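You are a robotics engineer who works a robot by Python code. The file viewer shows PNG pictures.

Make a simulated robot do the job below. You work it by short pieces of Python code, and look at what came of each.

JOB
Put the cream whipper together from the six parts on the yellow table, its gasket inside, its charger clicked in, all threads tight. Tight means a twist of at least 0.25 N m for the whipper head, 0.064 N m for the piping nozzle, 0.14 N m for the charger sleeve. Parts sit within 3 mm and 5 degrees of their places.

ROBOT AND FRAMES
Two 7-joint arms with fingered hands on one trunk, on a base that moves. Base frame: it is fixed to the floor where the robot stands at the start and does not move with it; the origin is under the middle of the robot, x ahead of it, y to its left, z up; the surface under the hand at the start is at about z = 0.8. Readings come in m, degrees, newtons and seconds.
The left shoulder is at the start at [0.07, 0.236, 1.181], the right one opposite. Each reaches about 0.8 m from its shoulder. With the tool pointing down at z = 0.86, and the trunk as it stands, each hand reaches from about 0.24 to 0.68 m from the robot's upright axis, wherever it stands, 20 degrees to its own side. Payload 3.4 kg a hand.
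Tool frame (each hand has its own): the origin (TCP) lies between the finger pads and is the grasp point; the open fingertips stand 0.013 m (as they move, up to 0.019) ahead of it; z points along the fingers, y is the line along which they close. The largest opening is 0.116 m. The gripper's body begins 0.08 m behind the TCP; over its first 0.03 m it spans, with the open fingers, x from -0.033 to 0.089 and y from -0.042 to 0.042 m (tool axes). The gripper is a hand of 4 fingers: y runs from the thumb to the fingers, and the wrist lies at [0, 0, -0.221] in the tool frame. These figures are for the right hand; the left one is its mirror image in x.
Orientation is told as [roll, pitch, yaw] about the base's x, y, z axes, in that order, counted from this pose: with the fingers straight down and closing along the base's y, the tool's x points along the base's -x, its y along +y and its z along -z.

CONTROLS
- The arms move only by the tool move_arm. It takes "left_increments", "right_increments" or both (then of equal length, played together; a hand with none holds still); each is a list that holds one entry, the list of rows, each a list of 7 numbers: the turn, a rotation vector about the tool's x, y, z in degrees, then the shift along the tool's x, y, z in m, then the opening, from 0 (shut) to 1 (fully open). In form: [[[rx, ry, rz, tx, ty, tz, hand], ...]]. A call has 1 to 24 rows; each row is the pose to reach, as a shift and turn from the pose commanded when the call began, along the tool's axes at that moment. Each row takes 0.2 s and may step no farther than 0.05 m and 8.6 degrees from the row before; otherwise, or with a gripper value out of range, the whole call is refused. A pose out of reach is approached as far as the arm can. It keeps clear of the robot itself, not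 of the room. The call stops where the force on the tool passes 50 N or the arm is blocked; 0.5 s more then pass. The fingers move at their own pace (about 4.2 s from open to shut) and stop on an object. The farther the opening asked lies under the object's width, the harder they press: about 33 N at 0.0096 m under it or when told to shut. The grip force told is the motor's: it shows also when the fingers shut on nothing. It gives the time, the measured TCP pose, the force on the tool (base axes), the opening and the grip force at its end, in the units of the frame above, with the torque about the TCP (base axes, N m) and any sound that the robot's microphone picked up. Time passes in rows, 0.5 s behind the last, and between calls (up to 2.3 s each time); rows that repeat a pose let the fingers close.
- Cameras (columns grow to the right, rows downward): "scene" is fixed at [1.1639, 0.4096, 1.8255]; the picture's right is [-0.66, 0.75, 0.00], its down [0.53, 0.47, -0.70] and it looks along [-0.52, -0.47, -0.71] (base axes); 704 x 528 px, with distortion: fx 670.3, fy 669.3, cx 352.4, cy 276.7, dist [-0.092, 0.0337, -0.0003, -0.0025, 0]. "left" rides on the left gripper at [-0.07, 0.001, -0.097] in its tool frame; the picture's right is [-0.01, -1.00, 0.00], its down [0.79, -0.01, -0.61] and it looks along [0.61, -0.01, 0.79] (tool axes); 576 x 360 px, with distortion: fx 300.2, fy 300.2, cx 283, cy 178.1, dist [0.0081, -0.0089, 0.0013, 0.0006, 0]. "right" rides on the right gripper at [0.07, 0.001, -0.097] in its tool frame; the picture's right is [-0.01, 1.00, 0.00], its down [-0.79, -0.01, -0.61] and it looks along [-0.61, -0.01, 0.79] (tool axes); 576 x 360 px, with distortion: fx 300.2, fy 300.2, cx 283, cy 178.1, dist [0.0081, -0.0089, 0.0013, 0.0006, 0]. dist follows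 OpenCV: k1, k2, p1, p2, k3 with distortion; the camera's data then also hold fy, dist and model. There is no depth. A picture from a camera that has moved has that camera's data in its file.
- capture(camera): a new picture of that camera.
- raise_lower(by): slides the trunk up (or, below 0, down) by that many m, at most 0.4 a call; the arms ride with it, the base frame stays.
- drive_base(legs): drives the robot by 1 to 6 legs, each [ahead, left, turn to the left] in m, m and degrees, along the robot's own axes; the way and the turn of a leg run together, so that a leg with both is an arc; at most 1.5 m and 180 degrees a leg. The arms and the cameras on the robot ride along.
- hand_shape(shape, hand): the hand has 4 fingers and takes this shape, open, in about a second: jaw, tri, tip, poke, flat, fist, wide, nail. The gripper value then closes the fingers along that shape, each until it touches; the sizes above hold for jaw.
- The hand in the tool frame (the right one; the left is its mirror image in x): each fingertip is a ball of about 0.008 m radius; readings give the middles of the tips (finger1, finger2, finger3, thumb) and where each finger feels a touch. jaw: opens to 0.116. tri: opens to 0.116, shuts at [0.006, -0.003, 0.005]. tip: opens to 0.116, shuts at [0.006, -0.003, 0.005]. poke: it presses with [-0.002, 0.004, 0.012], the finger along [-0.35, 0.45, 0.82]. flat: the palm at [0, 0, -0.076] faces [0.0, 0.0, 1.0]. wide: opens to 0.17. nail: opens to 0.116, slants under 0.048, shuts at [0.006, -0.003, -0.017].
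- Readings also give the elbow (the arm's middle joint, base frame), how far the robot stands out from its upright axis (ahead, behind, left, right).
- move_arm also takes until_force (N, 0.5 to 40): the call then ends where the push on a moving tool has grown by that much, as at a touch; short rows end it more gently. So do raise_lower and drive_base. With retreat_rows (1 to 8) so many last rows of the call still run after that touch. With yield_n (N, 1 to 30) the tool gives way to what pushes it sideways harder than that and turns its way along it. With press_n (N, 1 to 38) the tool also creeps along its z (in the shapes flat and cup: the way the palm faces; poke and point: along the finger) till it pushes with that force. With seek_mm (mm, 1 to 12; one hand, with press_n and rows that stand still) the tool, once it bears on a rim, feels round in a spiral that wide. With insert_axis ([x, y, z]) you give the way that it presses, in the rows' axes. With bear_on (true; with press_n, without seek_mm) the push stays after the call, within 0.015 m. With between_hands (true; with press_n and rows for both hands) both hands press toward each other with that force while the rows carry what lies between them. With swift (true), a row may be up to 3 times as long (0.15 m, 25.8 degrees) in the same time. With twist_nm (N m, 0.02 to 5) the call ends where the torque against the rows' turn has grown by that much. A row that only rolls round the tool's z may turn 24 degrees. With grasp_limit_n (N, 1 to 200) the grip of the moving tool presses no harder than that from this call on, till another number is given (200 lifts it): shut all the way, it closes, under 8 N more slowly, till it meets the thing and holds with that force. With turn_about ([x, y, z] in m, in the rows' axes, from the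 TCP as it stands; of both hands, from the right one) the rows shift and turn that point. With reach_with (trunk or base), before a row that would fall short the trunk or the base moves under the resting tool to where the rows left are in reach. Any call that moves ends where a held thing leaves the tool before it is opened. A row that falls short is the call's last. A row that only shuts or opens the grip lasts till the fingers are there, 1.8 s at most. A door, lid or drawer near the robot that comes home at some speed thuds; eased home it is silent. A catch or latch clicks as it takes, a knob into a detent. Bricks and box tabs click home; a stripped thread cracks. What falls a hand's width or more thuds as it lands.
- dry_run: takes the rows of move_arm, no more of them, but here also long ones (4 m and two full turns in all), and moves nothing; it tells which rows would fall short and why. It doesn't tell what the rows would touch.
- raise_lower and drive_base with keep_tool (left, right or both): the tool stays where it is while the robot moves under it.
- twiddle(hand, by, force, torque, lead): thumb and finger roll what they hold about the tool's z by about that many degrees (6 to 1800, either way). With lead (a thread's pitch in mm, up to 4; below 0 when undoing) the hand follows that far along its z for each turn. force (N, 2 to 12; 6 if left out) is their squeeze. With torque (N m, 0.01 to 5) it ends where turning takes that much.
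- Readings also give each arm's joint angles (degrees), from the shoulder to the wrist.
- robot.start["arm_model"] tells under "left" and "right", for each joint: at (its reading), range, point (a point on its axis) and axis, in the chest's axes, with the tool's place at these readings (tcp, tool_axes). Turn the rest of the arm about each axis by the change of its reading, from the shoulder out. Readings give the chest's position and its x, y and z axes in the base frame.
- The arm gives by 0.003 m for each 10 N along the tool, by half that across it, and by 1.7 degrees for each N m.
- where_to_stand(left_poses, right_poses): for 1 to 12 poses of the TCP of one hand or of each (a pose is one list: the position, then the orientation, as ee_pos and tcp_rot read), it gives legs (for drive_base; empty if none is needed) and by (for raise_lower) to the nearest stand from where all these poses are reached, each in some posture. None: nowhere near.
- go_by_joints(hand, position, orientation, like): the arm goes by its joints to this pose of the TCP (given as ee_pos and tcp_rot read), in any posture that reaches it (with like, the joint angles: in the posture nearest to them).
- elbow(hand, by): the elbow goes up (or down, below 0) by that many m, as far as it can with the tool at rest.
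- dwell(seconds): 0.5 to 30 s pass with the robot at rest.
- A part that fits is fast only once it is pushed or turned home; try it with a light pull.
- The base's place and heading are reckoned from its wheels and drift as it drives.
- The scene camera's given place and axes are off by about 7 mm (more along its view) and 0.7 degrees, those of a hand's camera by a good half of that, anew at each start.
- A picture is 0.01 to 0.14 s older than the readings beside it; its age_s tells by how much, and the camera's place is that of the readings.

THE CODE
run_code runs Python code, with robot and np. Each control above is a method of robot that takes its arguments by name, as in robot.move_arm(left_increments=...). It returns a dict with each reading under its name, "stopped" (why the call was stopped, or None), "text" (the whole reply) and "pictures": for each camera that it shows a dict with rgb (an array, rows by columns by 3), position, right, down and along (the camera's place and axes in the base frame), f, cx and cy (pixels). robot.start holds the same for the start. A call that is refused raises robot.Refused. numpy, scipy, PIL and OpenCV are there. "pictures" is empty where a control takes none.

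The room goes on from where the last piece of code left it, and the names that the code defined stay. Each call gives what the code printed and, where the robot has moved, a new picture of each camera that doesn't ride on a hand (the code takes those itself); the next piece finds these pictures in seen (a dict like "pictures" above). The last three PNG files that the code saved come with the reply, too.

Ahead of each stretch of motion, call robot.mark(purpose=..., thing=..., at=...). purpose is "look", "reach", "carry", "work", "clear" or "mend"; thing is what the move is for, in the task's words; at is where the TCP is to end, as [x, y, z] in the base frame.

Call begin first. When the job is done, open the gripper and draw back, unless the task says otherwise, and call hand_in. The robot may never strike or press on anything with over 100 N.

Request:
begin()

```text
The code runs in /workdir/runs/start0.
t: 0.0
left_ee_pos: [0.4678, 0.0779, 1.1055]
left_tcp_rot: [0.0, 0.1, 0.0]
left_contact_force: [0.2, -0.2, 0.4]
left_ft_torque: [0.02, -0.01, -0.04]
left_finger_gap: 0.116
left_grip_force: 0.0
left_shape: jaw
left_fingertips: [[-0.0185, 0.066, 0.0052], [0.0189, 0.0658, 0.0054], [0.0189, -0.0655, 0.0047], [-0.0195, -0.0657, 0.0046]]
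left_joint angles: [106.3, 26.6, -84.7, 89.5, -75.3, 102.5, -24.7]
left_elbow: [0.3154, 0.3319, 1.2576]
right_ee_pos: [0.3708, -0.2417, 1.1154]
right_tcp_rot: [0.2, 0.1, 0.0]
right_contact_force: [0.3, 0.6, -0.5]
right_ft_torque: [0.01, 0.0, 0.01]
right_finger_gap: 0.1157
right_grip_force: 0.0
right_shape: jaw
right_fingertips: [[0.0188, 0.0661, 0.0049], [-0.0195, 0.066, 0.0048], [-0.0189, -0.0665, 0.0057], [0.0194, -0.066, 0.0052]]
right_joint angles: [-6.3, 137.6, 23.8, 120.7, -42.5, 76.7, 128.1]
right_elbow: [0.1192, -0.4111, 1.3859]
trunk travel left (down, up): [-0.687, 0.253]
robot x, y, heading: [0.001, -0.0014, 0.1]
stands out: [0.563, 0.263, 0.397, 0.489]
chest position: [0.0023, 0.0003, 1.1812]
chest axes: [[1.0, 0.0, -0.0025], [0.0, 1.0, 0.0006], [0.0025, -0.0006, 1.0]]
at 0 s; pictures: scene
```

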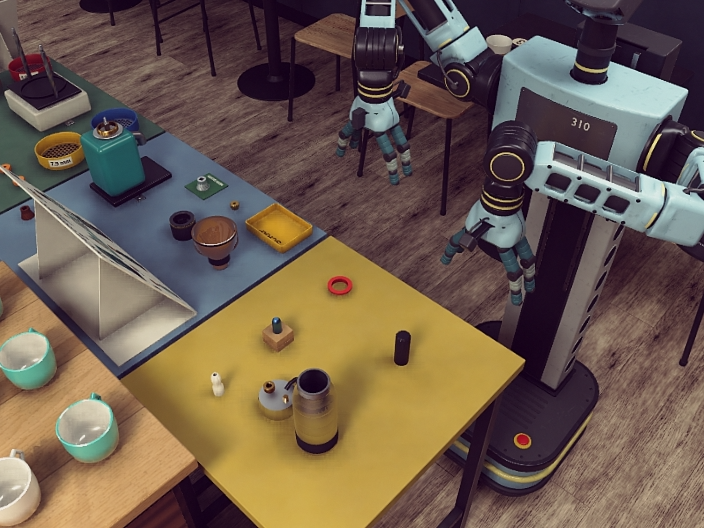

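```python
import numpy as np, cv2
from PIL import Image
print(robot.start.keys())
print(robot.start['arm_model'])
P={}
for c in ['scene','left','right']:
    r=robot.capture(camera=c)
    P[c]=r['pictures'][c]
    print({k:v for k,v in P[c].items() if k!='rgb'})
im=Image.fromarray(P['scene']['rgb']).crop((180,250,440,480)).resize((1300,1150),Image.LANCZOS); im.save('s.png')
Image.fromarray(P['left']['rgb']).resize((1152,720),Image.LANCZOS).save('l.png')
Image.fromarray(P['right']['rgb']).resize((1152,720),Image.LANCZOS).save('r.png')
```

```text
dict_keys(['stopped', 'text', 't', 'left_ee_pos', 'left_tcp_rot', 'left_contact_force', 'left_ft_torque', 'left_finger_gap', 'left_grip_force', 'left_shape', 'left_fingertips', 'left_joint angles', 'left_elbow', 'right_ee_pos', 'right_tcp_rot', 'right_contact_force', 'right_ft_torque', 'right_finger_gap', 'right_grip_force', 'right_shape', 'right_fingertips', 'right_joint angles', 'right_elbow', 'trunk travel left (down, up)', 'robot x, y, heading', 'stands out', 'chest position', 'chest axes', 'pictures', 'arm_model'])
{'left': {'at': [106.31, 26.59, -84.66, 89.54, -75.28, 102.46, -24.73], 'range': [[-66.0, 170.0], [-23.0, 147.0], [-147.0, 147.0], [2.0, 144.0], [-164.0, 164.0], [-115.0, 115.0], [-172.0, 172.0]], 'point': [[0.0671, 0.1699, 0.0002], [0.0671, 0.2368, 0.0001], [0.1375, 0.2735, 0.0209], [0.3132, 0.3337, 0.0755], [0.3773, 0.2606, 0.1039], [0.4615, 0.0777, 0.1489], [0.4617, 0.0776, 0.0939]], 'axis': [[0.0, -1.0, 0.0006], [-0.2832, 0.0005, 0.9591], [-0.8576, -0.4478, -0.253], [0.3219, -0.0837, -0.9431], [-0.408, 0.8866, -0.218], [0.9081, 0.4188, 0.0034], [-0.0041, 0.0007, 1.0]], 'slides': [False, False, False, False, False, False, False], 'tcp': [0.4624, 0.0775, -0.0726], 'tool_axes': [[-1.0, -0.0005, -0.0041], [-0.0005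, 1.0, -0.0007], [0.0041, -0.0007, -1.0]]}, 'right': {'at': [-6.25, 137.58, 23.78, 120.72, -42.48, 76.7, 128.08], 'range': [[-66.0, 170.0], [-23.0, 147.0], [-147.0, 147.0], [2.0, 144.0], [-164.0, 164.0], [-115.0, 115.0], [-172.0, 172.0]], 'point': [[0.0671, -0.1685, 0.0004], [0.0671, -0.2354, 0.0004], [0.0735, -0.2907, 0.0607], [0.1155, -0.4113, 0.2062], [0.2057, -0.3652, 0.2048], [0.364, -0.2413, 0.1581], [0.3642, -0.2413, 0.1031]], 'axis': [[0.0, -1.0, 0.0006], [-0.9943, 0.0001, 0.1065], [0.0786, -0.6741, 0.7344], [-0.3352, 0.6759, 0.6563], [0.7669, 0.6004, -0.2266], [-0.6168, 0.7871, -0.0021], [0.004, 0.0005, -1.0]], 'slides': [False, False, False, False, False, False, False], 'tcp': [0.3649, -0.2412, -0.0633], 'tool_axes': [[-1.0, -0.0001, -0.004], [-0.0001, 1.0, 0.0005], [0.004, 0.0005, -1.0]]}}
{'position': array([1.1639, 0.4096, 1.8255]), 'right': array([-0.6641,  0.7476,  0.    ]), 'down': array([ 0.5329,  0.4734, -0.7013]), 'along': array([-0.5243, -0.4658, -0.7129]), 'f': 670.3, 'cx': 352.4, 'cy': 276.7, 'fy': 669.3, 'dist': array([-0.092 ,  0.0337, -0.0003, -0.0025,  0.    ]), 'model': 'radial', 'age_s': 0.04}
{'position': array([0.5378, 0.0774, 1.2048]), 'right': array([ 1.e-02, -1.e+00,  2.e-04]), 'down': array([-0.7933, -0.0078,  0.6087]), 'along': array([-0.6086, -0.0062, -0.7934]), 'f': 300.2, 'cx': 283.0, 'cy': 178.1, 'fy': 300.2, 'dist': array([ 0.0081, -0.0089,  0.0013,  0.0006,  0.    ]), 'model': 'radial', 'age_s': 0.024}
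{'position': array([ 0.3017, -0.2424,  1.2131]), 'right': array([0.0084, 1.    , 0.0021]), 'down': array([ 0.7951, -0.0079,  0.6064]), 'along': array([ 0.6064, -0.0033, -0.7951]), 'f': 300.2, 'cx': 283.0, 'cy': 178.1, 'fy': 300.2, 'dist': array([ 0.0081, -0.0089,  0.0013,  0.0006,  0.    ]), 'model': 'radial', 'age_s': 0.03}
at 0 s; pictures: s.png, l.png, r.png
```

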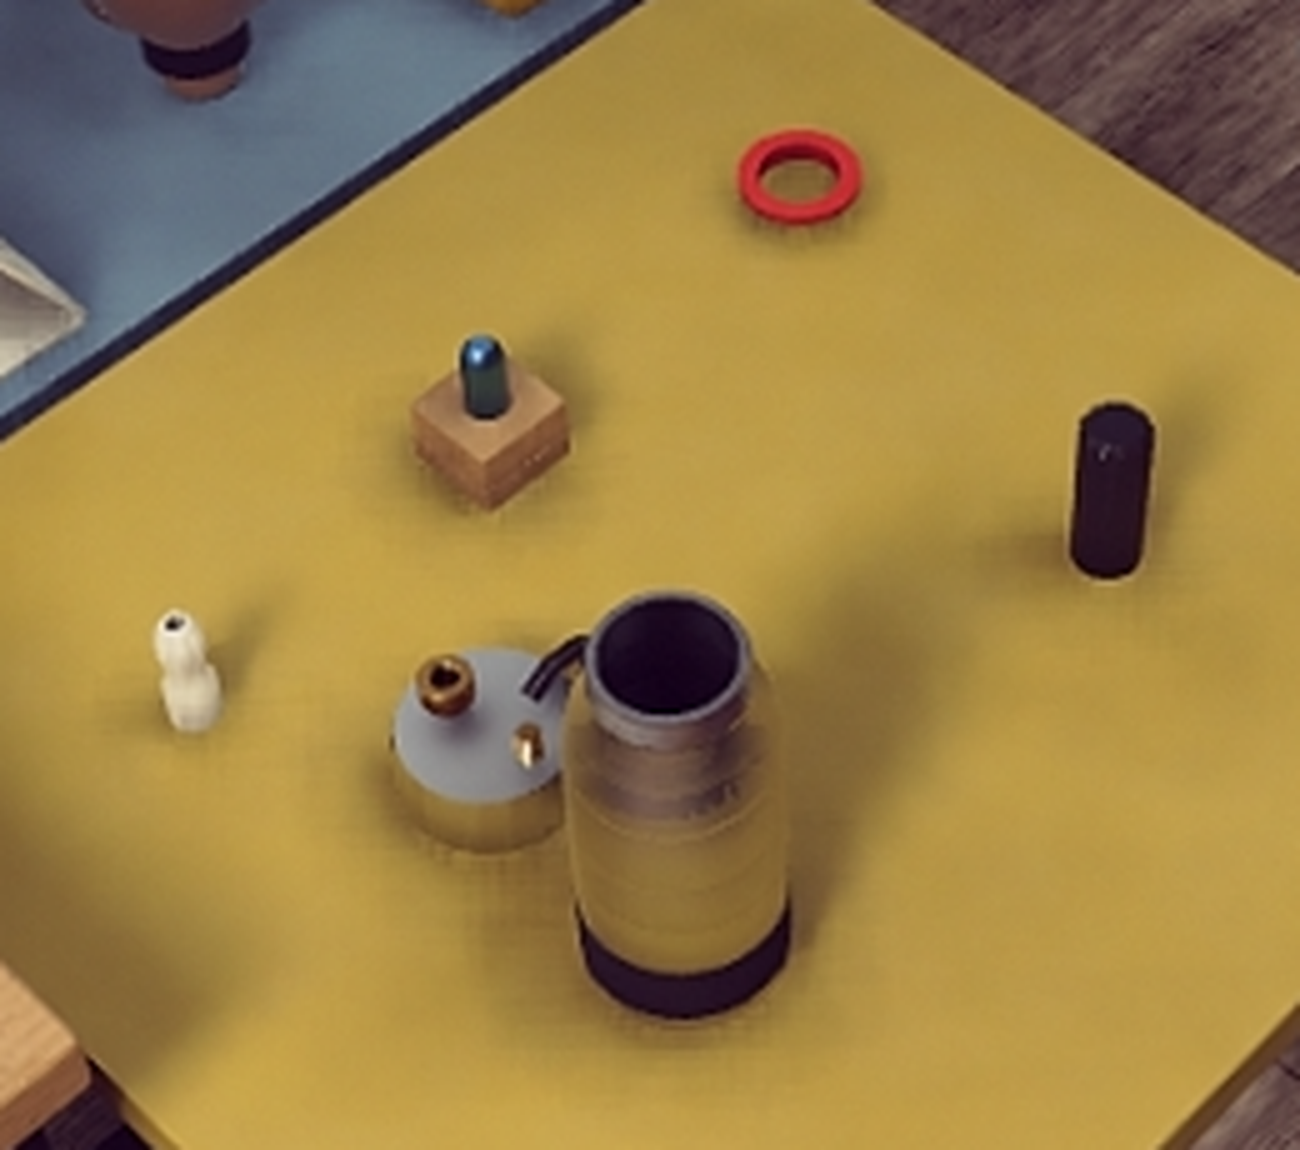

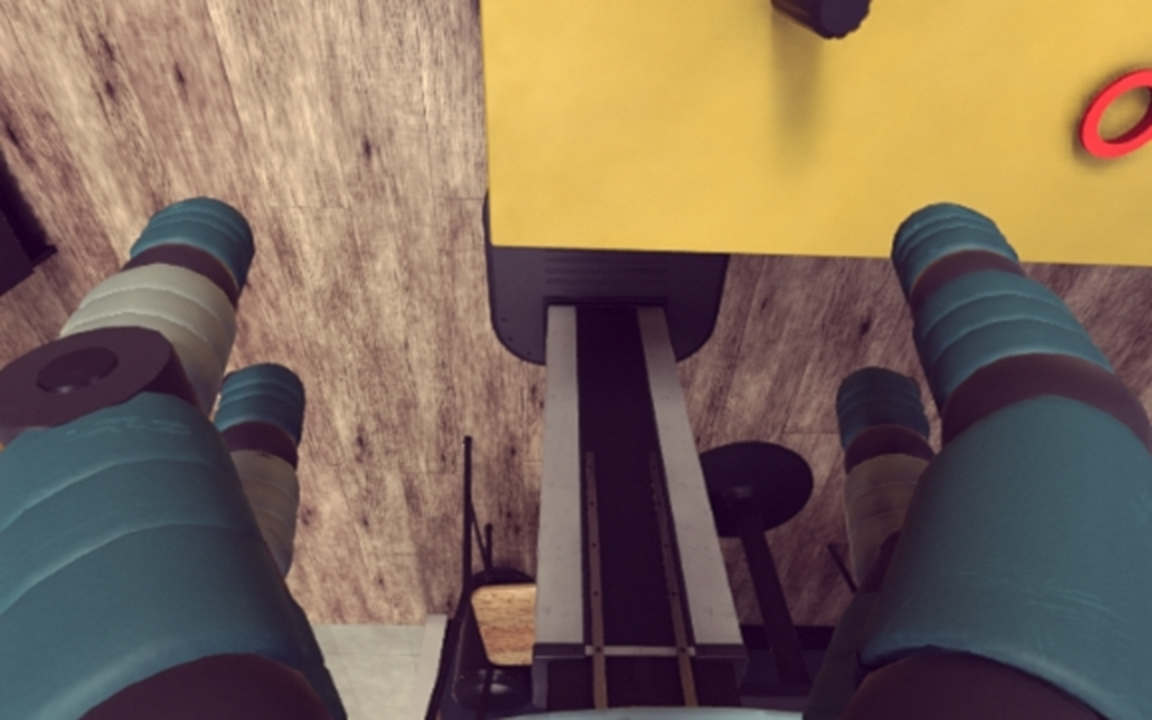

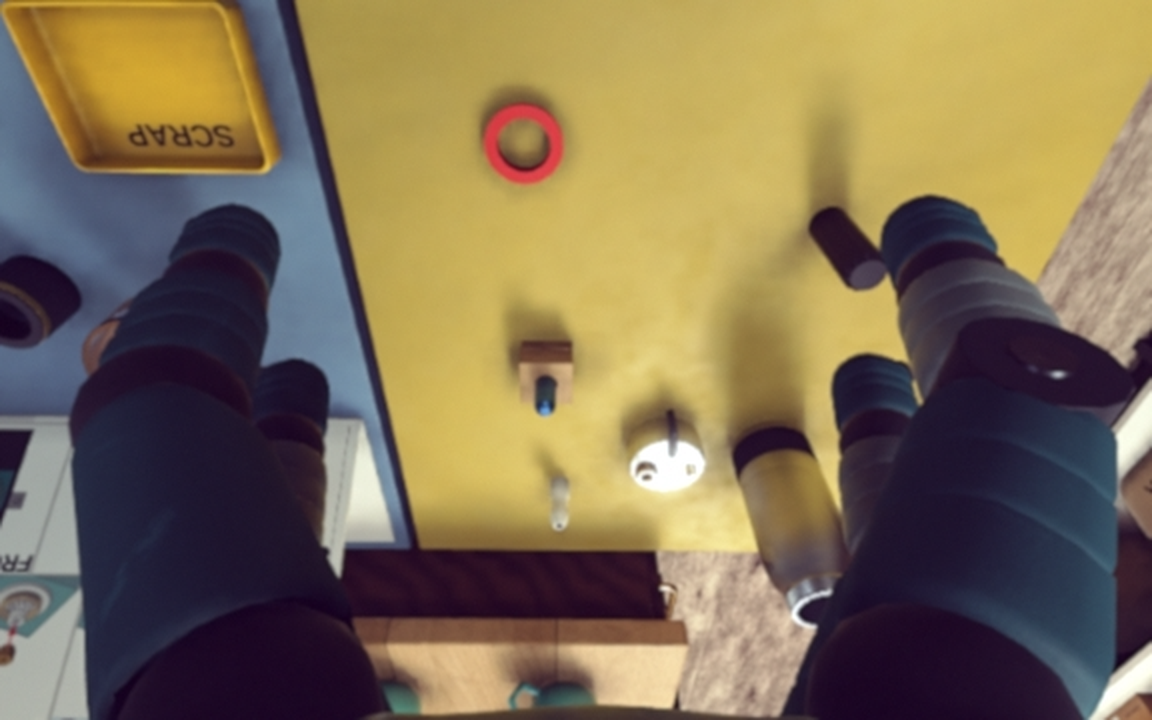

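```python
from scipy.spatial.transform import Rotation as Rot
def Kmat(p): return np.array([[p['f'],0,p['cx']],[0,p.get('fy',p['f']),p['cy']],[0,0,1]])
def ray(p,u,v):
    n=cv2.undistortPoints(np.array([[[u,v]]],float),Kmat(p),np.array(p['dist'],float))[0,0]
    d=n[0]*np.array(p['right'])+n[1]*np.array(p['down'])+np.array(p['along'])
    return np.array(p['position']),d/np.linalg.norm(d)
def onz(p,u,v,z):
    o,d=ray(p,u,v); return o+d*(z-o[2])/d[2]
def proj(p,X):
    X=np.atleast_2d(np.array(X,float))-p['position']
    c=np.stack([X@p['right'],X@p['down'],X@p['along']],1)
    uv,_=cv2.projectPoints(c,np.zeros(3),np.zeros(3),Kmat(p),np.array(p['dist'],float))
    return uv[:,0]
def tri(*obs):
    A=np.zeros((3,3));b=np.zeros(3);rs=[]
    for p,u,v in obs:
        o,d=ray(p,u,v);M=np.eye(3)-np.outer(d,d);A+=M;b+=M@o;rs.append((o,M))
    X=np.linalg.solve(A,b)
    return X,[round(float(np.linalg.norm(M@(X-o))),4) for o,M in rs]
from PIL import ImageDraw
def crop(p,box,s,name,grid=10,pts=None):
    x0,y0,x1,y1=box
    im=Image.fromarray(p['rgb']).crop(box).resize(((x1-x0)*s,(y1-y0)*s),Image.BICUBIC)
    d=ImageDraw.Draw(im)
    if grid:
        for x in range((x0//grid+1)*grid,x1,grid):
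            X=(x-x0+.5)*s; d.line([(X,0),(X,8)],fill=(0,255,255)); d.text((X+2,8),str(x),fill=(0,255,255))
            for y in range((y0//grid+1)*grid,y1,grid):
                Y=(y-y0+.5)*s; d.point([(X,Y),(X+1,Y),(X,Y+1),(X-1,Y),(X,Y-1)],fill=(0,255,255))
        for y in range((y0//grid+1)*grid,y1,grid):
            Y=(y-y0+.5)*s; d.line([(0,Y),(8,Y)],fill=(0,255,255)); d.text((10,Y-5),str(y),fill=(0,255,255))
    if pts is not None:
        for u,v in pts:
            X=(u-x0+.5)*s;Y=(v-y0+.5)*s; d.ellipse([X-1,Y-1,X+1,Y+1],fill=(0,255,0))
    im.save(name)
def avgcap(c,n=8):
    ps=[robot.capture(camera=c)['pictures'][c] for i in range(n)]
    p=dict(ps[-1]); p['rgb']=np.mean([q['rgb'].astype(float) for q in ps],0).round().astype(np.uint8)
    for k in ['position','right','down','along']: p[k]=np.mean([q[k] for q in ps],0)
    return p
S0=avgcap('scene'); R0=avgcap('right'); L0=avgcap('left')
crop(S0,(195,350,355,470),8,'a.png')
crop(R0,(240,150,430,330),6,'b.png')
crop(S0,(250,265,430,380),7,'c.png')
print(robot.capture(camera='scene')['text'])
```

```text
taken
at 0 s; pictures: a.png, b.png, c.png
```

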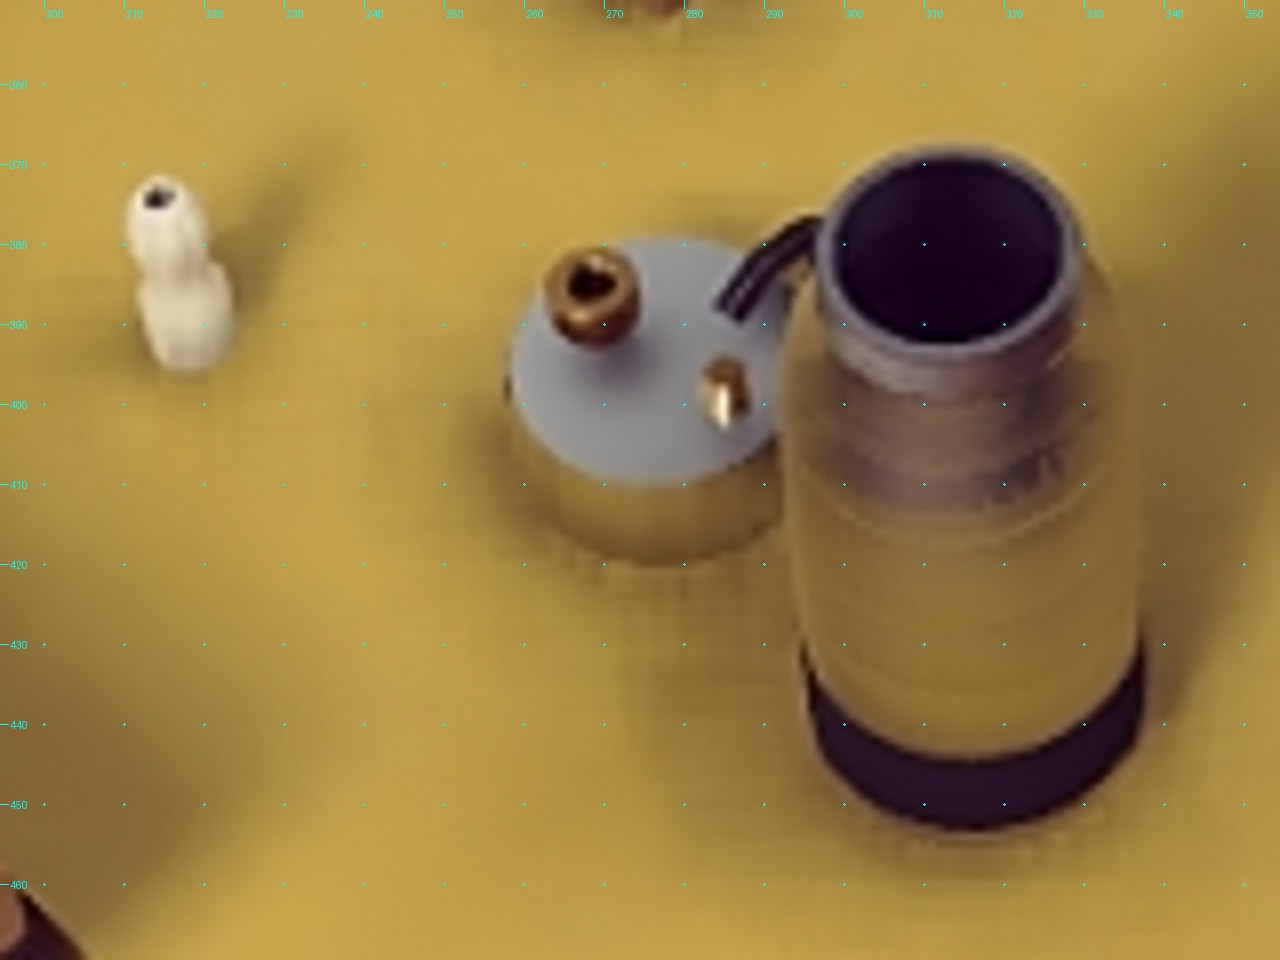

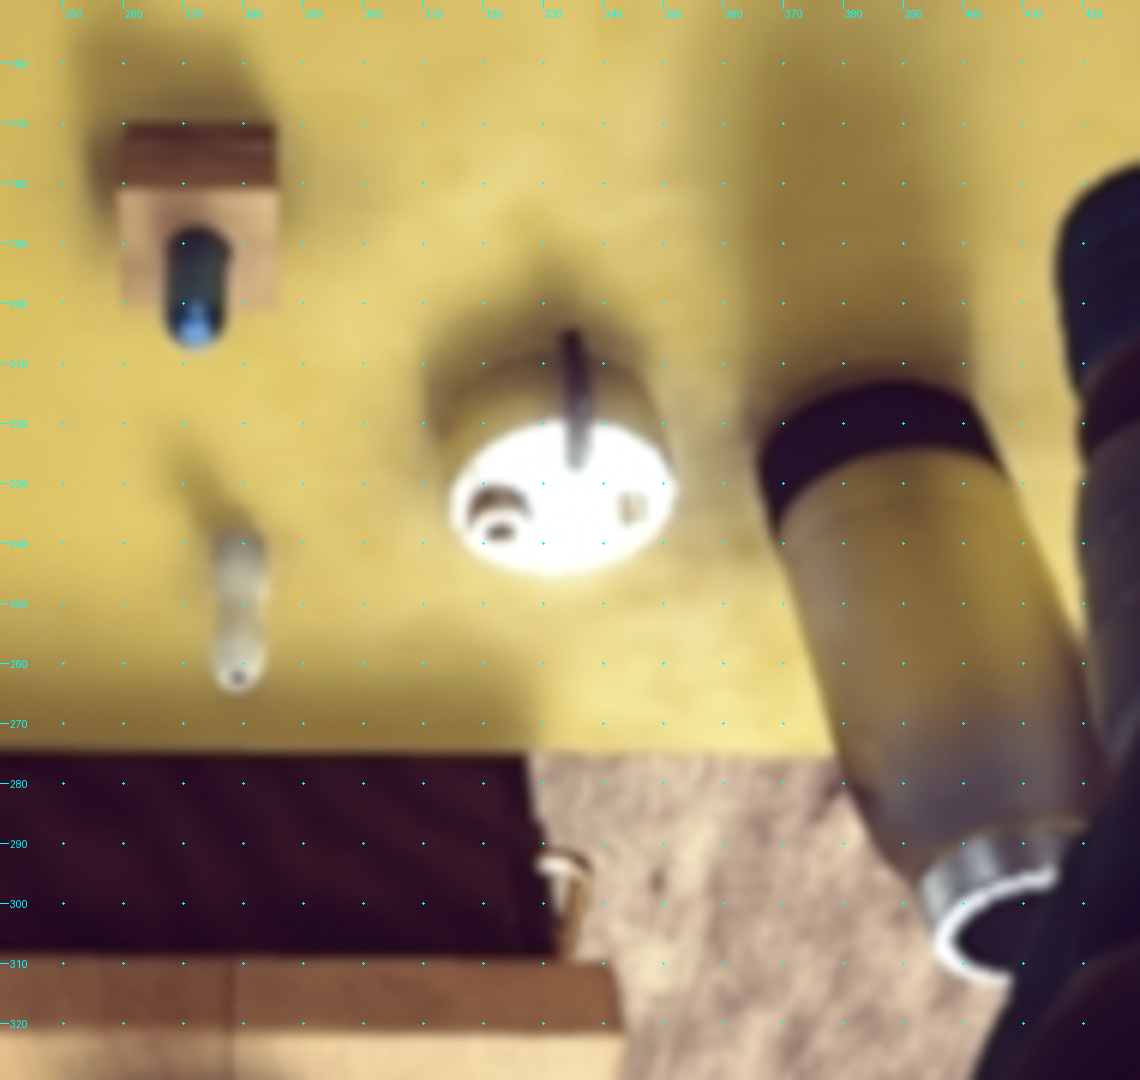

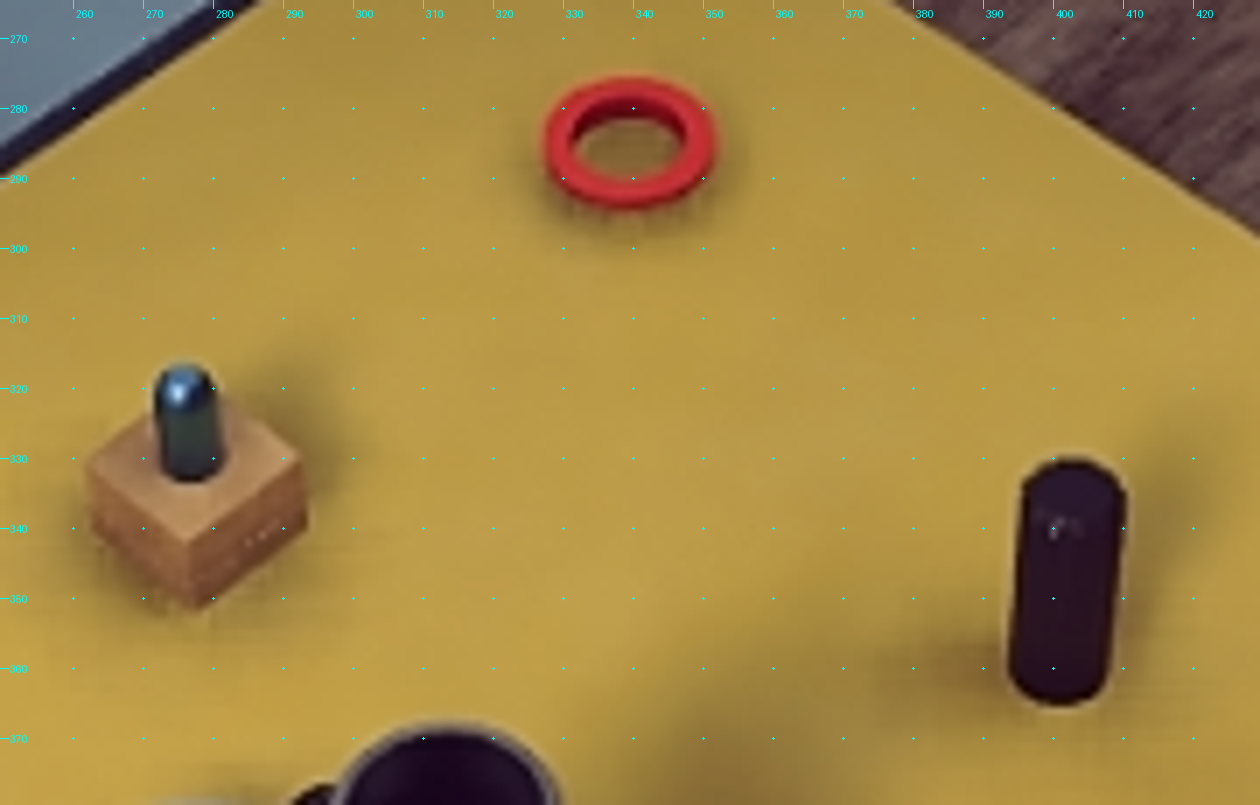

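```python
crop(R0,(230,40,460,160),5,'a.png')
crop(L0,(370,0,576,140),6,'b.png')
Image.fromarray(R0['rgb'][::-1,::-1]).resize((1152,720),Image.LANCZOS).save('c.png')
print('nozzle tip',tri((S0,214.2,374),(R0,279,262.3)))
print('inlet',tri((S0,268.4,384.8),(R0,322.7,238)))
print('head top',tri((S0,276.7,394.5),(R0,333.3,232.3)))
print('spout',tri((S0,285,396),(R0,345,236)))
print('charger top',tri((S0,275.7,321),(R0,272,202.5)))
print('gasket',tri((S0,339.6,284),(R0,262,72)))
print('sleeve top',tri((S0,403,334.7),(R0,433,137),(L0,421,5)))
print('bottle top',tri((S0,313,380.5),(R0,411.5,304)))
for z in [0.79,0.8,0.81]:
    print(z,onz(S0,339.6,285,z),onz(R0,262,71.5,z),onz(L0,563,57,z))
    print('table corner',onz(S0,525,360,z),onz(L0,246,122,z))
```

```text
nozzle tip (array([ 0.79179143, -0.25390151,  0.84367129]), [0.0004, 0.0004])
inlet (array([ 0.73696228, -0.17088625,  0.83064557]), [0.0008, 0.0008])
head top (array([ 0.73594533, -0.15030288,  0.8182302 ]), [0.002, 0.002])
spout (array([ 0.73330999, -0.13026982,  0.83013192]), [0.0021, 0.0021])
charger top (array([ 0.63135083, -0.26184784,  0.84600453]), [0.0006, 0.0006])
gasket (array([ 0.43756544, -0.27208485,  0.79090322]), [0.0002, 0.0002])
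sleeve top (array([ 0.49984096, -0.05130054,  0.86633169]), [0.008, 0.0046, 0.0086])
bottle top (array([ 0.74054224, -0.04791887,  0.9615544 ]), [0.001, 0.001])
0.79 [ 0.43920235 -0.27088872  0.79      ] [ 0.43704437 -0.27192612  0.79      ] [ 0.42696898 -0.29603075  0.79      ]
table corner [0.34939061 0.13556222 0.79      ] [0.32679991 0.13161154 0.79      ]
0.8 [ 0.44620088 -0.26431712  0.8       ] [ 0.43384549 -0.27122827  0.8       ] [ 0.4296409  -0.28702808  0.8       ]
table corner [0.35725647 0.13820865 0.8       ] [0.3318867  0.13030461 0.8       ]
0.81 [ 0.4531994  -0.25774553  0.81      ] [ 0.43064662 -0.27053042  0.81      ] [ 0.43231281 -0.27802541  0.81      ]
table corner [0.36512232 0.14085508 0.81      ] [0.33697349 0.12899768 0.81      ]
at 0 s; pictures: a.png, b.png, c.png
```

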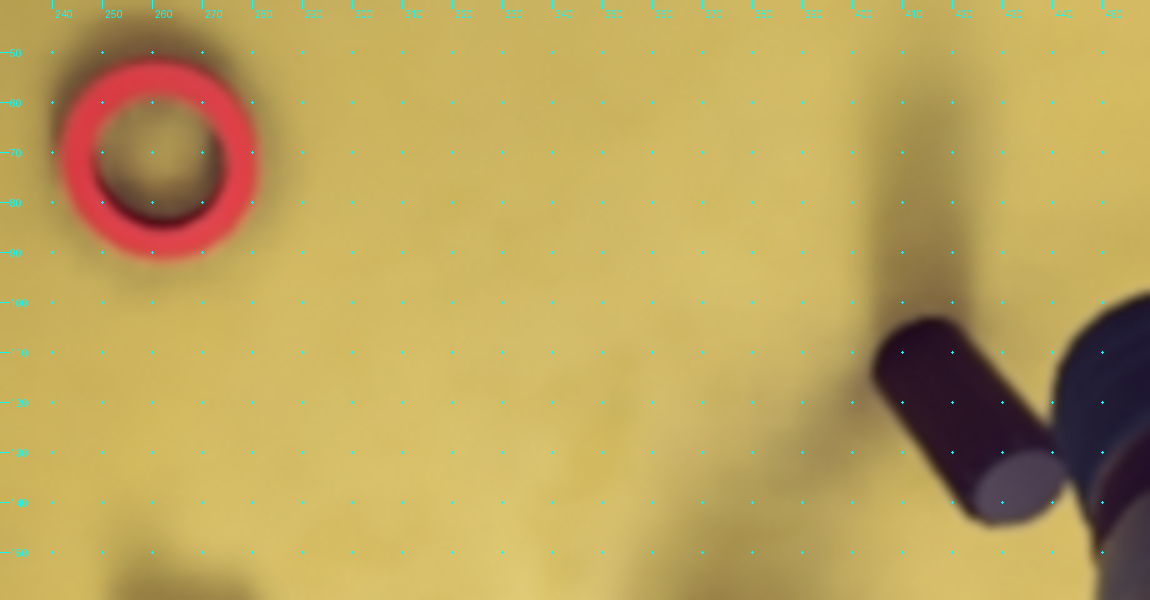

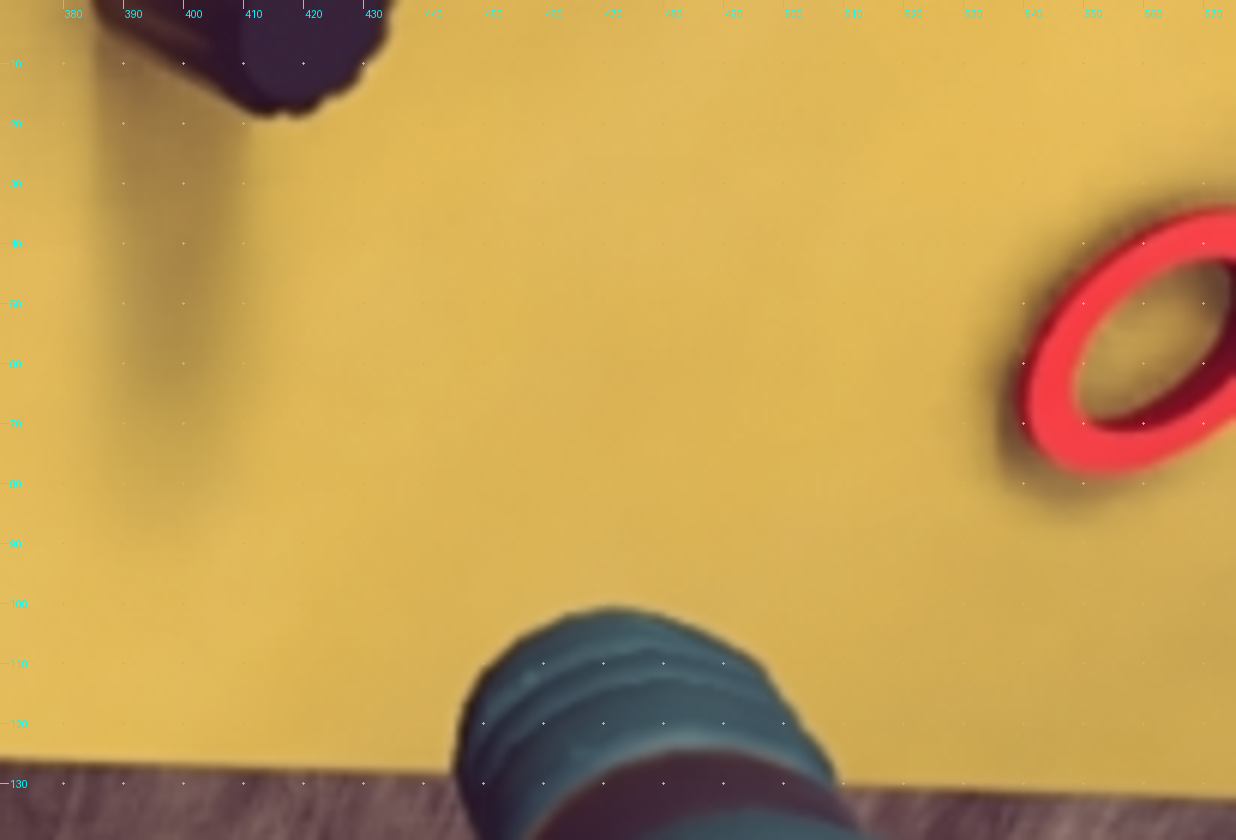

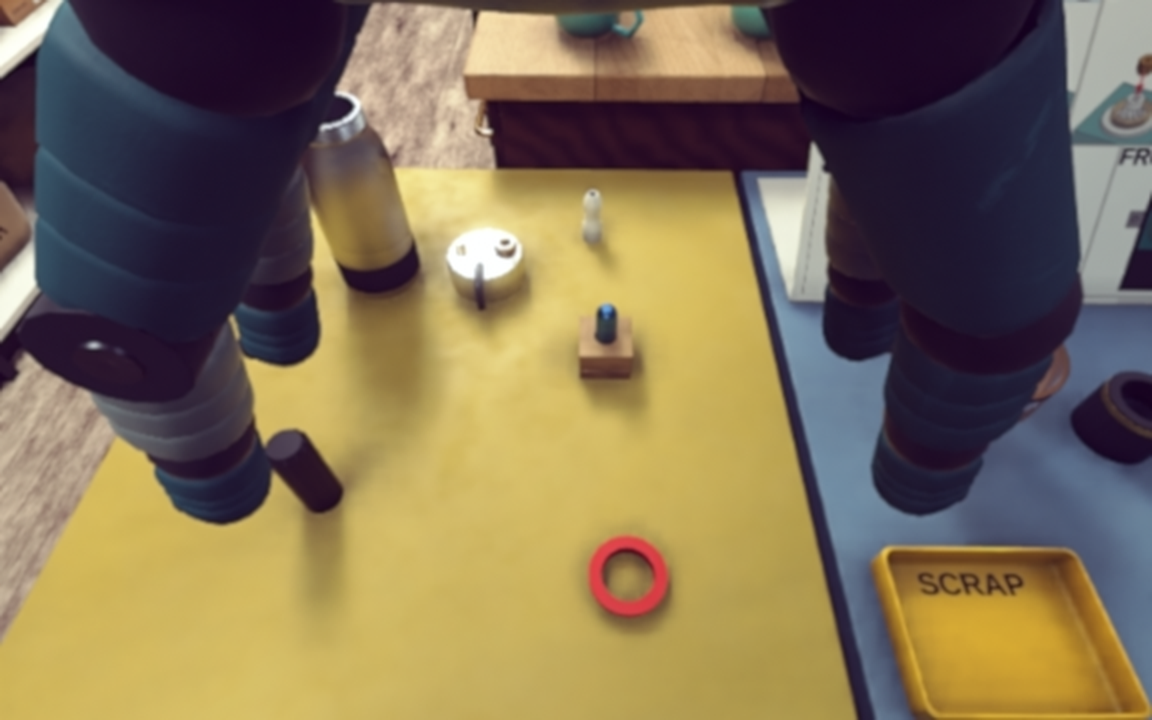

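```python
crop(S0,(400,300,640,528),5,'a.png',grid=20)
crop(L0,(220,80,420,240),6,'b.png')
Image.fromarray(S0['rgb']).resize((1408,1056),Image.LANCZOS).save('c.png')
for uv in [(462,527),(500,497),(540,490),(598,420),(447,462)]:
    print(uv,onz(S0,*uv,0.0),onz(S0,*uv,0.05))
for uv in [(525,360),(330,236),(122,378)]: print(onz(S0,*uv,0.79))
print(robot.where_to_stand(right_poses=[[0.79,-0.254,0.83,0,0,0]]))
print(robot.where_to_stand(right_poses=[[0.736,-0.15,0.81,0,0,0]]))
print(robot.where_to_stand(right_poses=[[0.79,-0.254,0.83,0,0,0],[0.736,-0.15,0.81,0,0,0],[0.74,-0.05,1.0,0,0,0],[0.437,-0.27,0.8,0,0,0],[0.5,-0.05,0.85,0,0,0]]))
```

```text
(462, 527) [ 3.57999754e-01  1.08904430e-01 -2.22044605e-16] [0.38007317 0.11714041 0.05      ]
(500, 497) [0.21021873 0.13975925 0.        ] [0.23633983 0.14715012 0.05      ]
(540, 490) [0.11394711 0.21771367 0.        ] [0.14270506 0.22296939 0.05      ]
(598, 420) [-0.21957168  0.23409419  0.        ] [-0.18167873  0.23890125  0.05      ]
(447, 462) [ 0.21975656 -0.04574506  0.        ] [ 0.24561642 -0.03327327  0.05      ]
[0.34939061 0.13556222 0.79      ]
[ 0.33808554 -0.39311937  0.79      ]
[ 0.89602587 -0.41460207  0.79      ]
{'stopped': None, 'text': 'legs: [[0.075, -0.15, 0.0], [0.0, 0.0, 60.0]]\nby: -0.1', 'legs': [[0.075, -0.15, 0.0], [0.0, 0.0, 60.0]], 'by': -0.1, 'pictures': {}}
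{'stopped': None, 'text': 'legs: [[0.075, 0.0, 0.0], [0.0, 0.0, 60.0]]\nby: 0.0', 'legs': [[0.075, 0.0, 0.0], [0.0, 0.0, 60.0]], 'by': 0.0, 'pictures': {}}
{'stopped': None, 'text': 'legs: [[0.075, -0.075, 0.0], [0.0, 0.0, 60.0]]\nby: 0.1', 'legs': [[0.075, -0.075, 0.0], [0.0, 0.0, 60.0]], 'by': 0.1, 'pictures': {}}
at 0 s; pictures: scene, a.png, b.png, c.png
```

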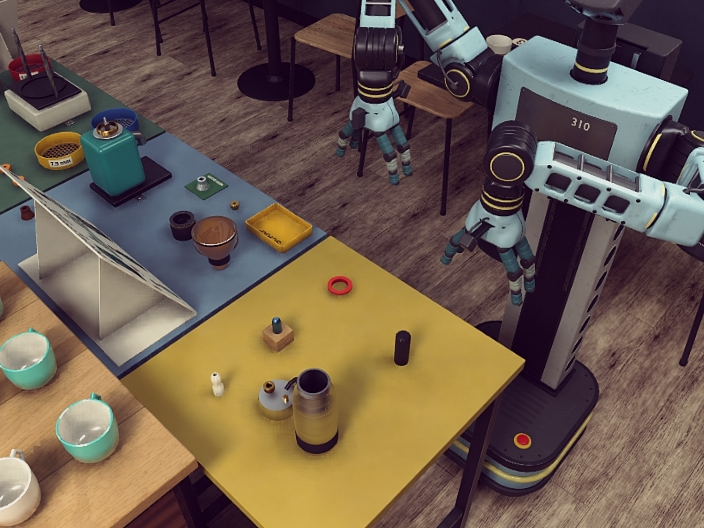

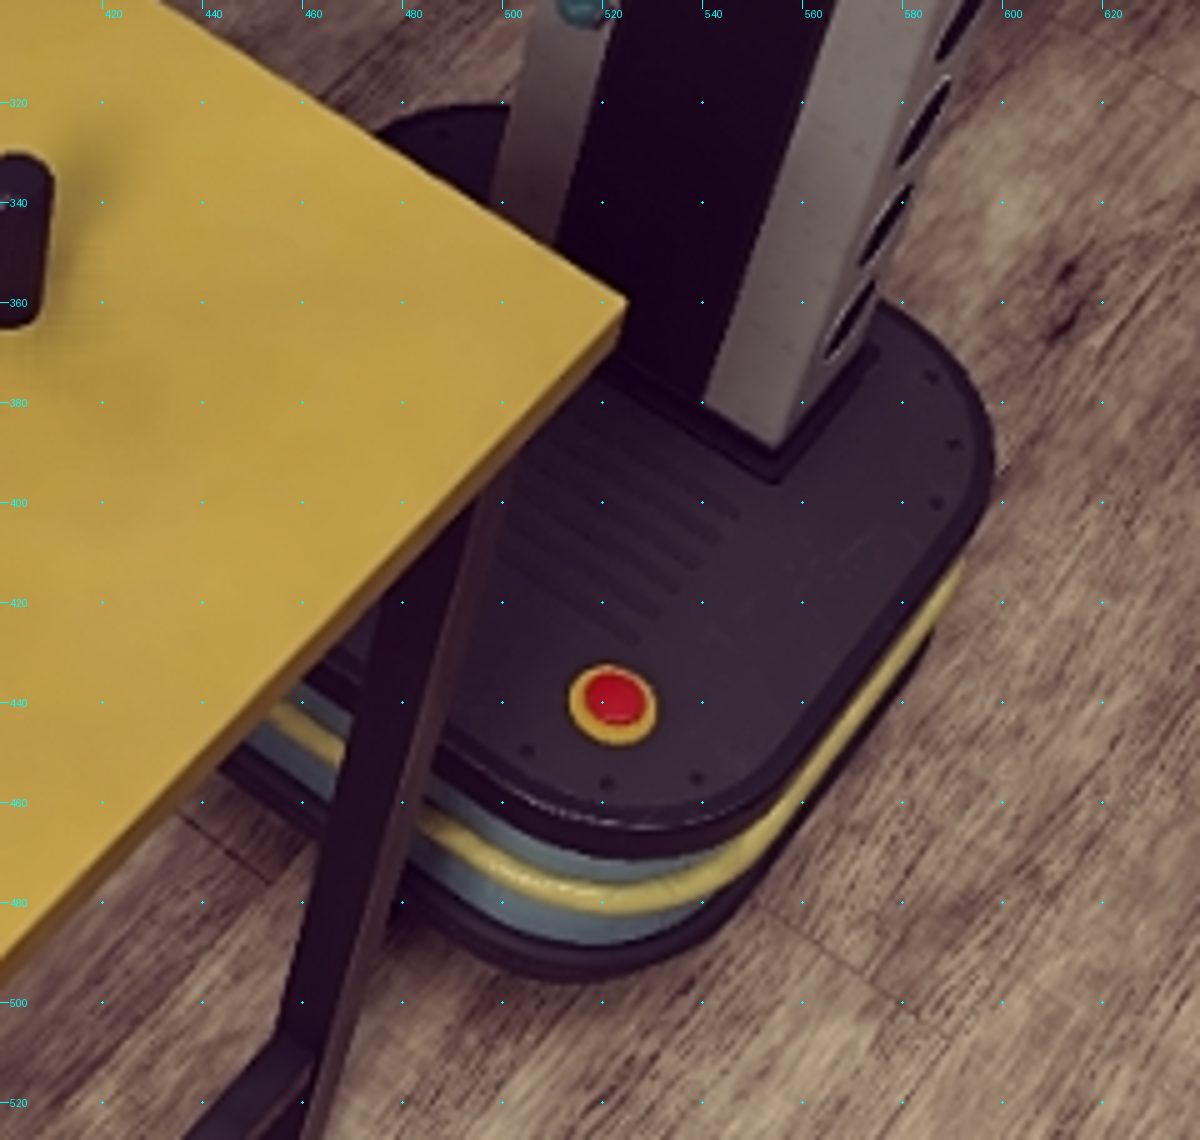

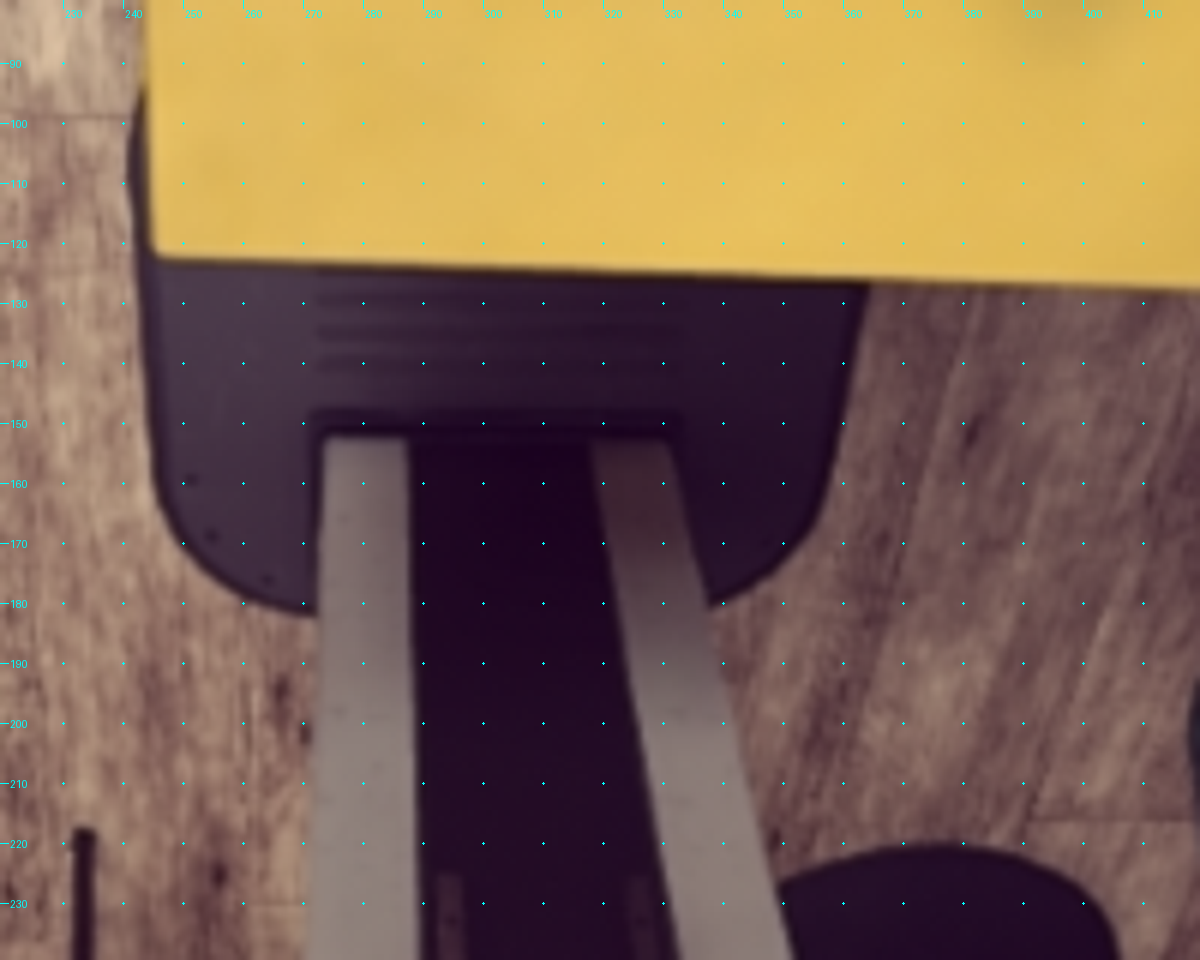

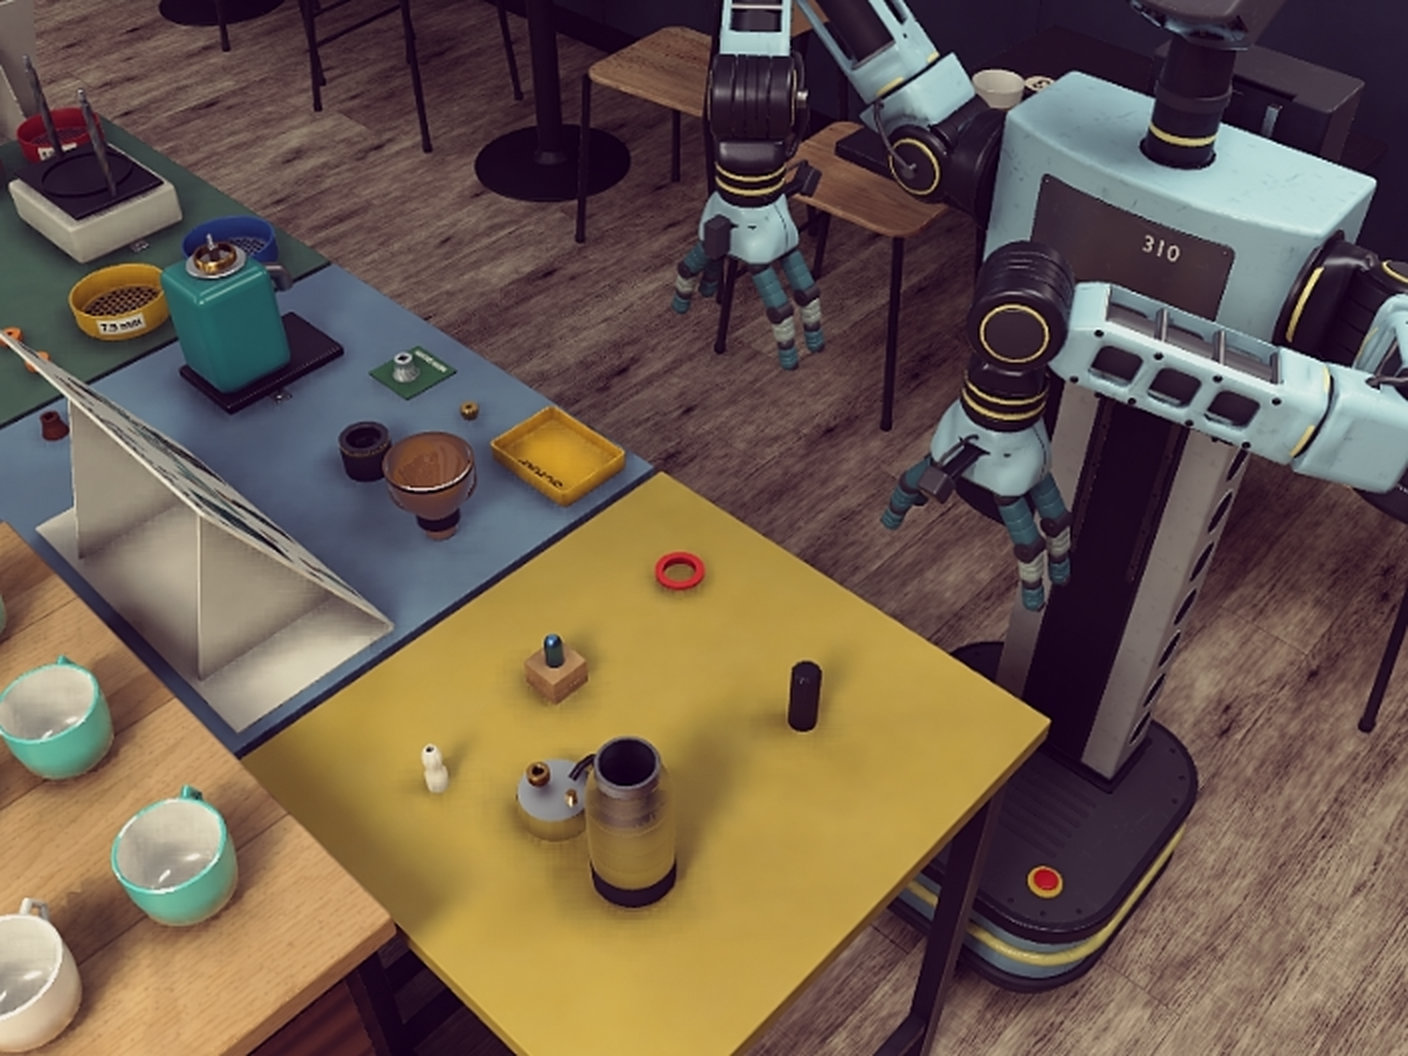

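```python
RD=np.diag([-1.,1,-1])
def rpy2R(r): return Rot.from_euler('xyz',r,degrees=True).as_matrix()@RD
def R2rpy(R): return Rot.from_matrix(R@RD.T).as_euler('xyz',degrees=True)
last=dict(robot.start)
def upd(r,show=None):
    global last
    last.update({k:v for k,v in r.items()})
    if show:
        print('\n'.join(l for l in r['text'].split('\n') if not l.startswith(('left_' if show=='right' else 'right_' if show=='left' else '@@','chest axes','stands'))))
    return r
def pose(h): return np.array(last[h+'_ee_pos'],float),rpy2R(last[h+'_tcp_rot'])
AM=robot.start['arm_model']
def fk(h,q):
    m=AM[h];R=np.eye(3);t=np.zeros(3);pts=[]
    for i in range(7):
        a=np.array(m['axis'][i]);a=a/np.linalg.norm(a);p=np.array(m['point'][i])
        pts.append(R@p+t)
        Ri=Rot.from_rotvec(a*np.radians(q[i]-m['at'][i])).as_matrix()
        t=t+R@(p-Ri@p);R=R@Ri
    return R@np.array(m['tcp'])+t,R@np.array(m['tool_axes']).T,pts
from scipy.optimize import least_squares
def ik(h,p,R,base,cz,q0,w=0.0002):
    Rb=Rot.from_euler('z',base[2],degrees=True).as_matrix();c=np.array([base[0],base[1],cz])
    pl=Rb.T@(np.array(p)-c);Rl=Rb.T@R
    lo,hi=np.array(AM[h]['range']).T
    def f(q):
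        a,b,_=fk(h,q);return np.r_[(a-pl)*10,Rot.from_matrix(b@Rl.T).as_rotvec()*2,(q-q0)*w]
    s=least_squares(f,np.clip(q0,lo+1.1,hi-1.1),bounds=(lo+1,hi-1))
    a,b,pts=fk(h,s.x)
    return s.x.round(0),round(float(np.linalg.norm(s.fun[:6]))/10,4),(Rb@pts[3]+c).round(3)
def sideR(yaw,pitch):
    z=np.array([np.cos(np.radians(yaw))*np.cos(np.radians(pitch)),np.sin(np.radians(yaw))*np.cos(np.radians(pitch)),-np.sin(np.radians(pitch))])
    y=np.array([-np.sin(np.radians(yaw)),np.cos(np.radians(yaw)),0]);x=np.cross(y,z)
    return np.stack([x,y,z],1)
np.set_printoptions(suppress=True,precision=4,linewidth=160)
qr=np.array(AM['right']['at']);ql=np.array(AM['left']['at'])
print(sideR(-40,25),R2rpy(sideR(-40,25)))
for base,cz in [((0.15,-0.14,27),1.18),((0.15,-0.14,27),1.14)]:
    print(base,cz)
    for n,p in [('head',(0.736,-0.15,0.815)),('noz',(0.79,-0.254,0.82)),('chg',(0.63,-0.262,0.84)),('slv',(0.5,-0.05,0.86)),('top',(0.74,-0.048,0.98)),('top2',(0.76,-0.04,1.15))]:
        print(n,*ik('right',p,rpy2R([0,0,30]),base,cz,qr))
    for yaw,pit in [(-30,20),(-45,20),(-45,30),(-55,25)]:
        print('L',yaw,pit,*ik('left',(0.74,-0.048,0.87),sideR(yaw,pit),base,cz,ql))
# base outline in scene
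def outline(a,b,r,z,base=(0,0,0)):
    o=[]
    for sx,sy,a0 in [(1,1,0),(-1,1,90),(-1,-1,180),(1,-1,270)]:
        for t in np.radians(np.linspace(a0,a0+90,10)): o.append([sx*(a-r)+r*np.cos(t),sy*(b-r)+r*np.sin(t),z])
    return np.array(o)
crop(S0,(400,300,640,528),5,'a.png',grid=20,pts=np.r_[proj(S0,outline(.26,.24,.11,.13)),proj(S0,outline(.25,.23,.11,.22))])
print(onz(S0,455,506,0.04),onz(S0,462,509,0.04),onz(S0,462,527,0.0))
```

```text
[[-0.3237  0.6428  0.6943]
 [ 0.2717  0.766  -0.5826]
 [-0.9063  0.     -0.4226]] [  0. -65. -40.]
(0.15, -0.14, 27) 1.18
head [-65. 146.  25.  90. -60.  40. 118.] 0.0221 [ 0.58  -0.346  1.256]
noz [-65. 146.  11.  77. -37.  41.  89.] 0.0067 [ 0.58  -0.352  1.253]
chg [-43. 131.   6. 120. -80.  39. 131.] 0.0 [ 0.538 -0.438  1.293]
slv [-65. 146.  47. 126. -89.  50. 171.] 0.0337 [ 0.578 -0.338  1.264]
top [-65. 146.  56.  82. -67.  71. 126.] 0.0225 [ 0.577 -0.336  1.268]
top2 [-65. 146.  83.  69. -74.  96. 123.] 0.0377 [ 0.572 -0.334  1.28 ]
L -30 20 [  53.    6.  -82.   66. -147.   10.  -67.] 0.0 [0.302 0.201 1.019]
L -45 20 [  47.   -1.  -61.   52.  -78.   29. -158.] 0.0001 [0.303 0.172 1.006]
L -45 30 [  58.    1.  -76.   54.  -84.   29. -136.] 0.0001 [0.323 0.189 1.042]
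L -55 25 [  55.   -7.  -61.   37.  -71.   44. -169.] 0.0001 [0.332 0.155 1.039]
(0.15, -0.14, 27) 1.14
head [-65. 146.  31.  86. -59.  50. 117.] 0.0024 [ 0.579 -0.343  1.218]
noz [-63. 138.  22.  77. -51.  52.  96.] 0.0 [ 0.574 -0.383  1.213]
chg [-33. 129.   4. 123. -76.  45. 127.] 0.0 [ 0.518 -0.454  1.27 ]
slv [-65. 146.  55. 126. -84.  58. 171.] 0.0185 [ 0.577 -0.336  1.227]
top [-65. 146.  63.  79. -67.  79. 125.] 0.0183 [ 0.576 -0.335  1.231]
top2 [-65. 146.  90.  67. -76. 101. 123.] 0.0463 [ 0.571 -0.334  1.243]
L -30 20 [  58.    8.  -83.   73. -149.   15.  -60.] 0.0 [0.307 0.218 0.998]
L -45 20 [  52.    4.  -66.   60.  -82.   27. -145.] 0.0001 [0.306 0.196 0.982]
L -45 30 [  63.    4.  -79.   61.  -87.   29. -126.] 0.0 [0.327 0.207 1.022]
L -55 25 [  57.   -2.  -63.   47.  -74.   43. -158.] 0.0001 [0.329 0.178 1.005]
[0.3379 0.0641 0.04  ] [0.3323 0.0844 0.04  ] [ 0.358   0.1089 -0.    ]
at 0 s; pictures: a.png
```

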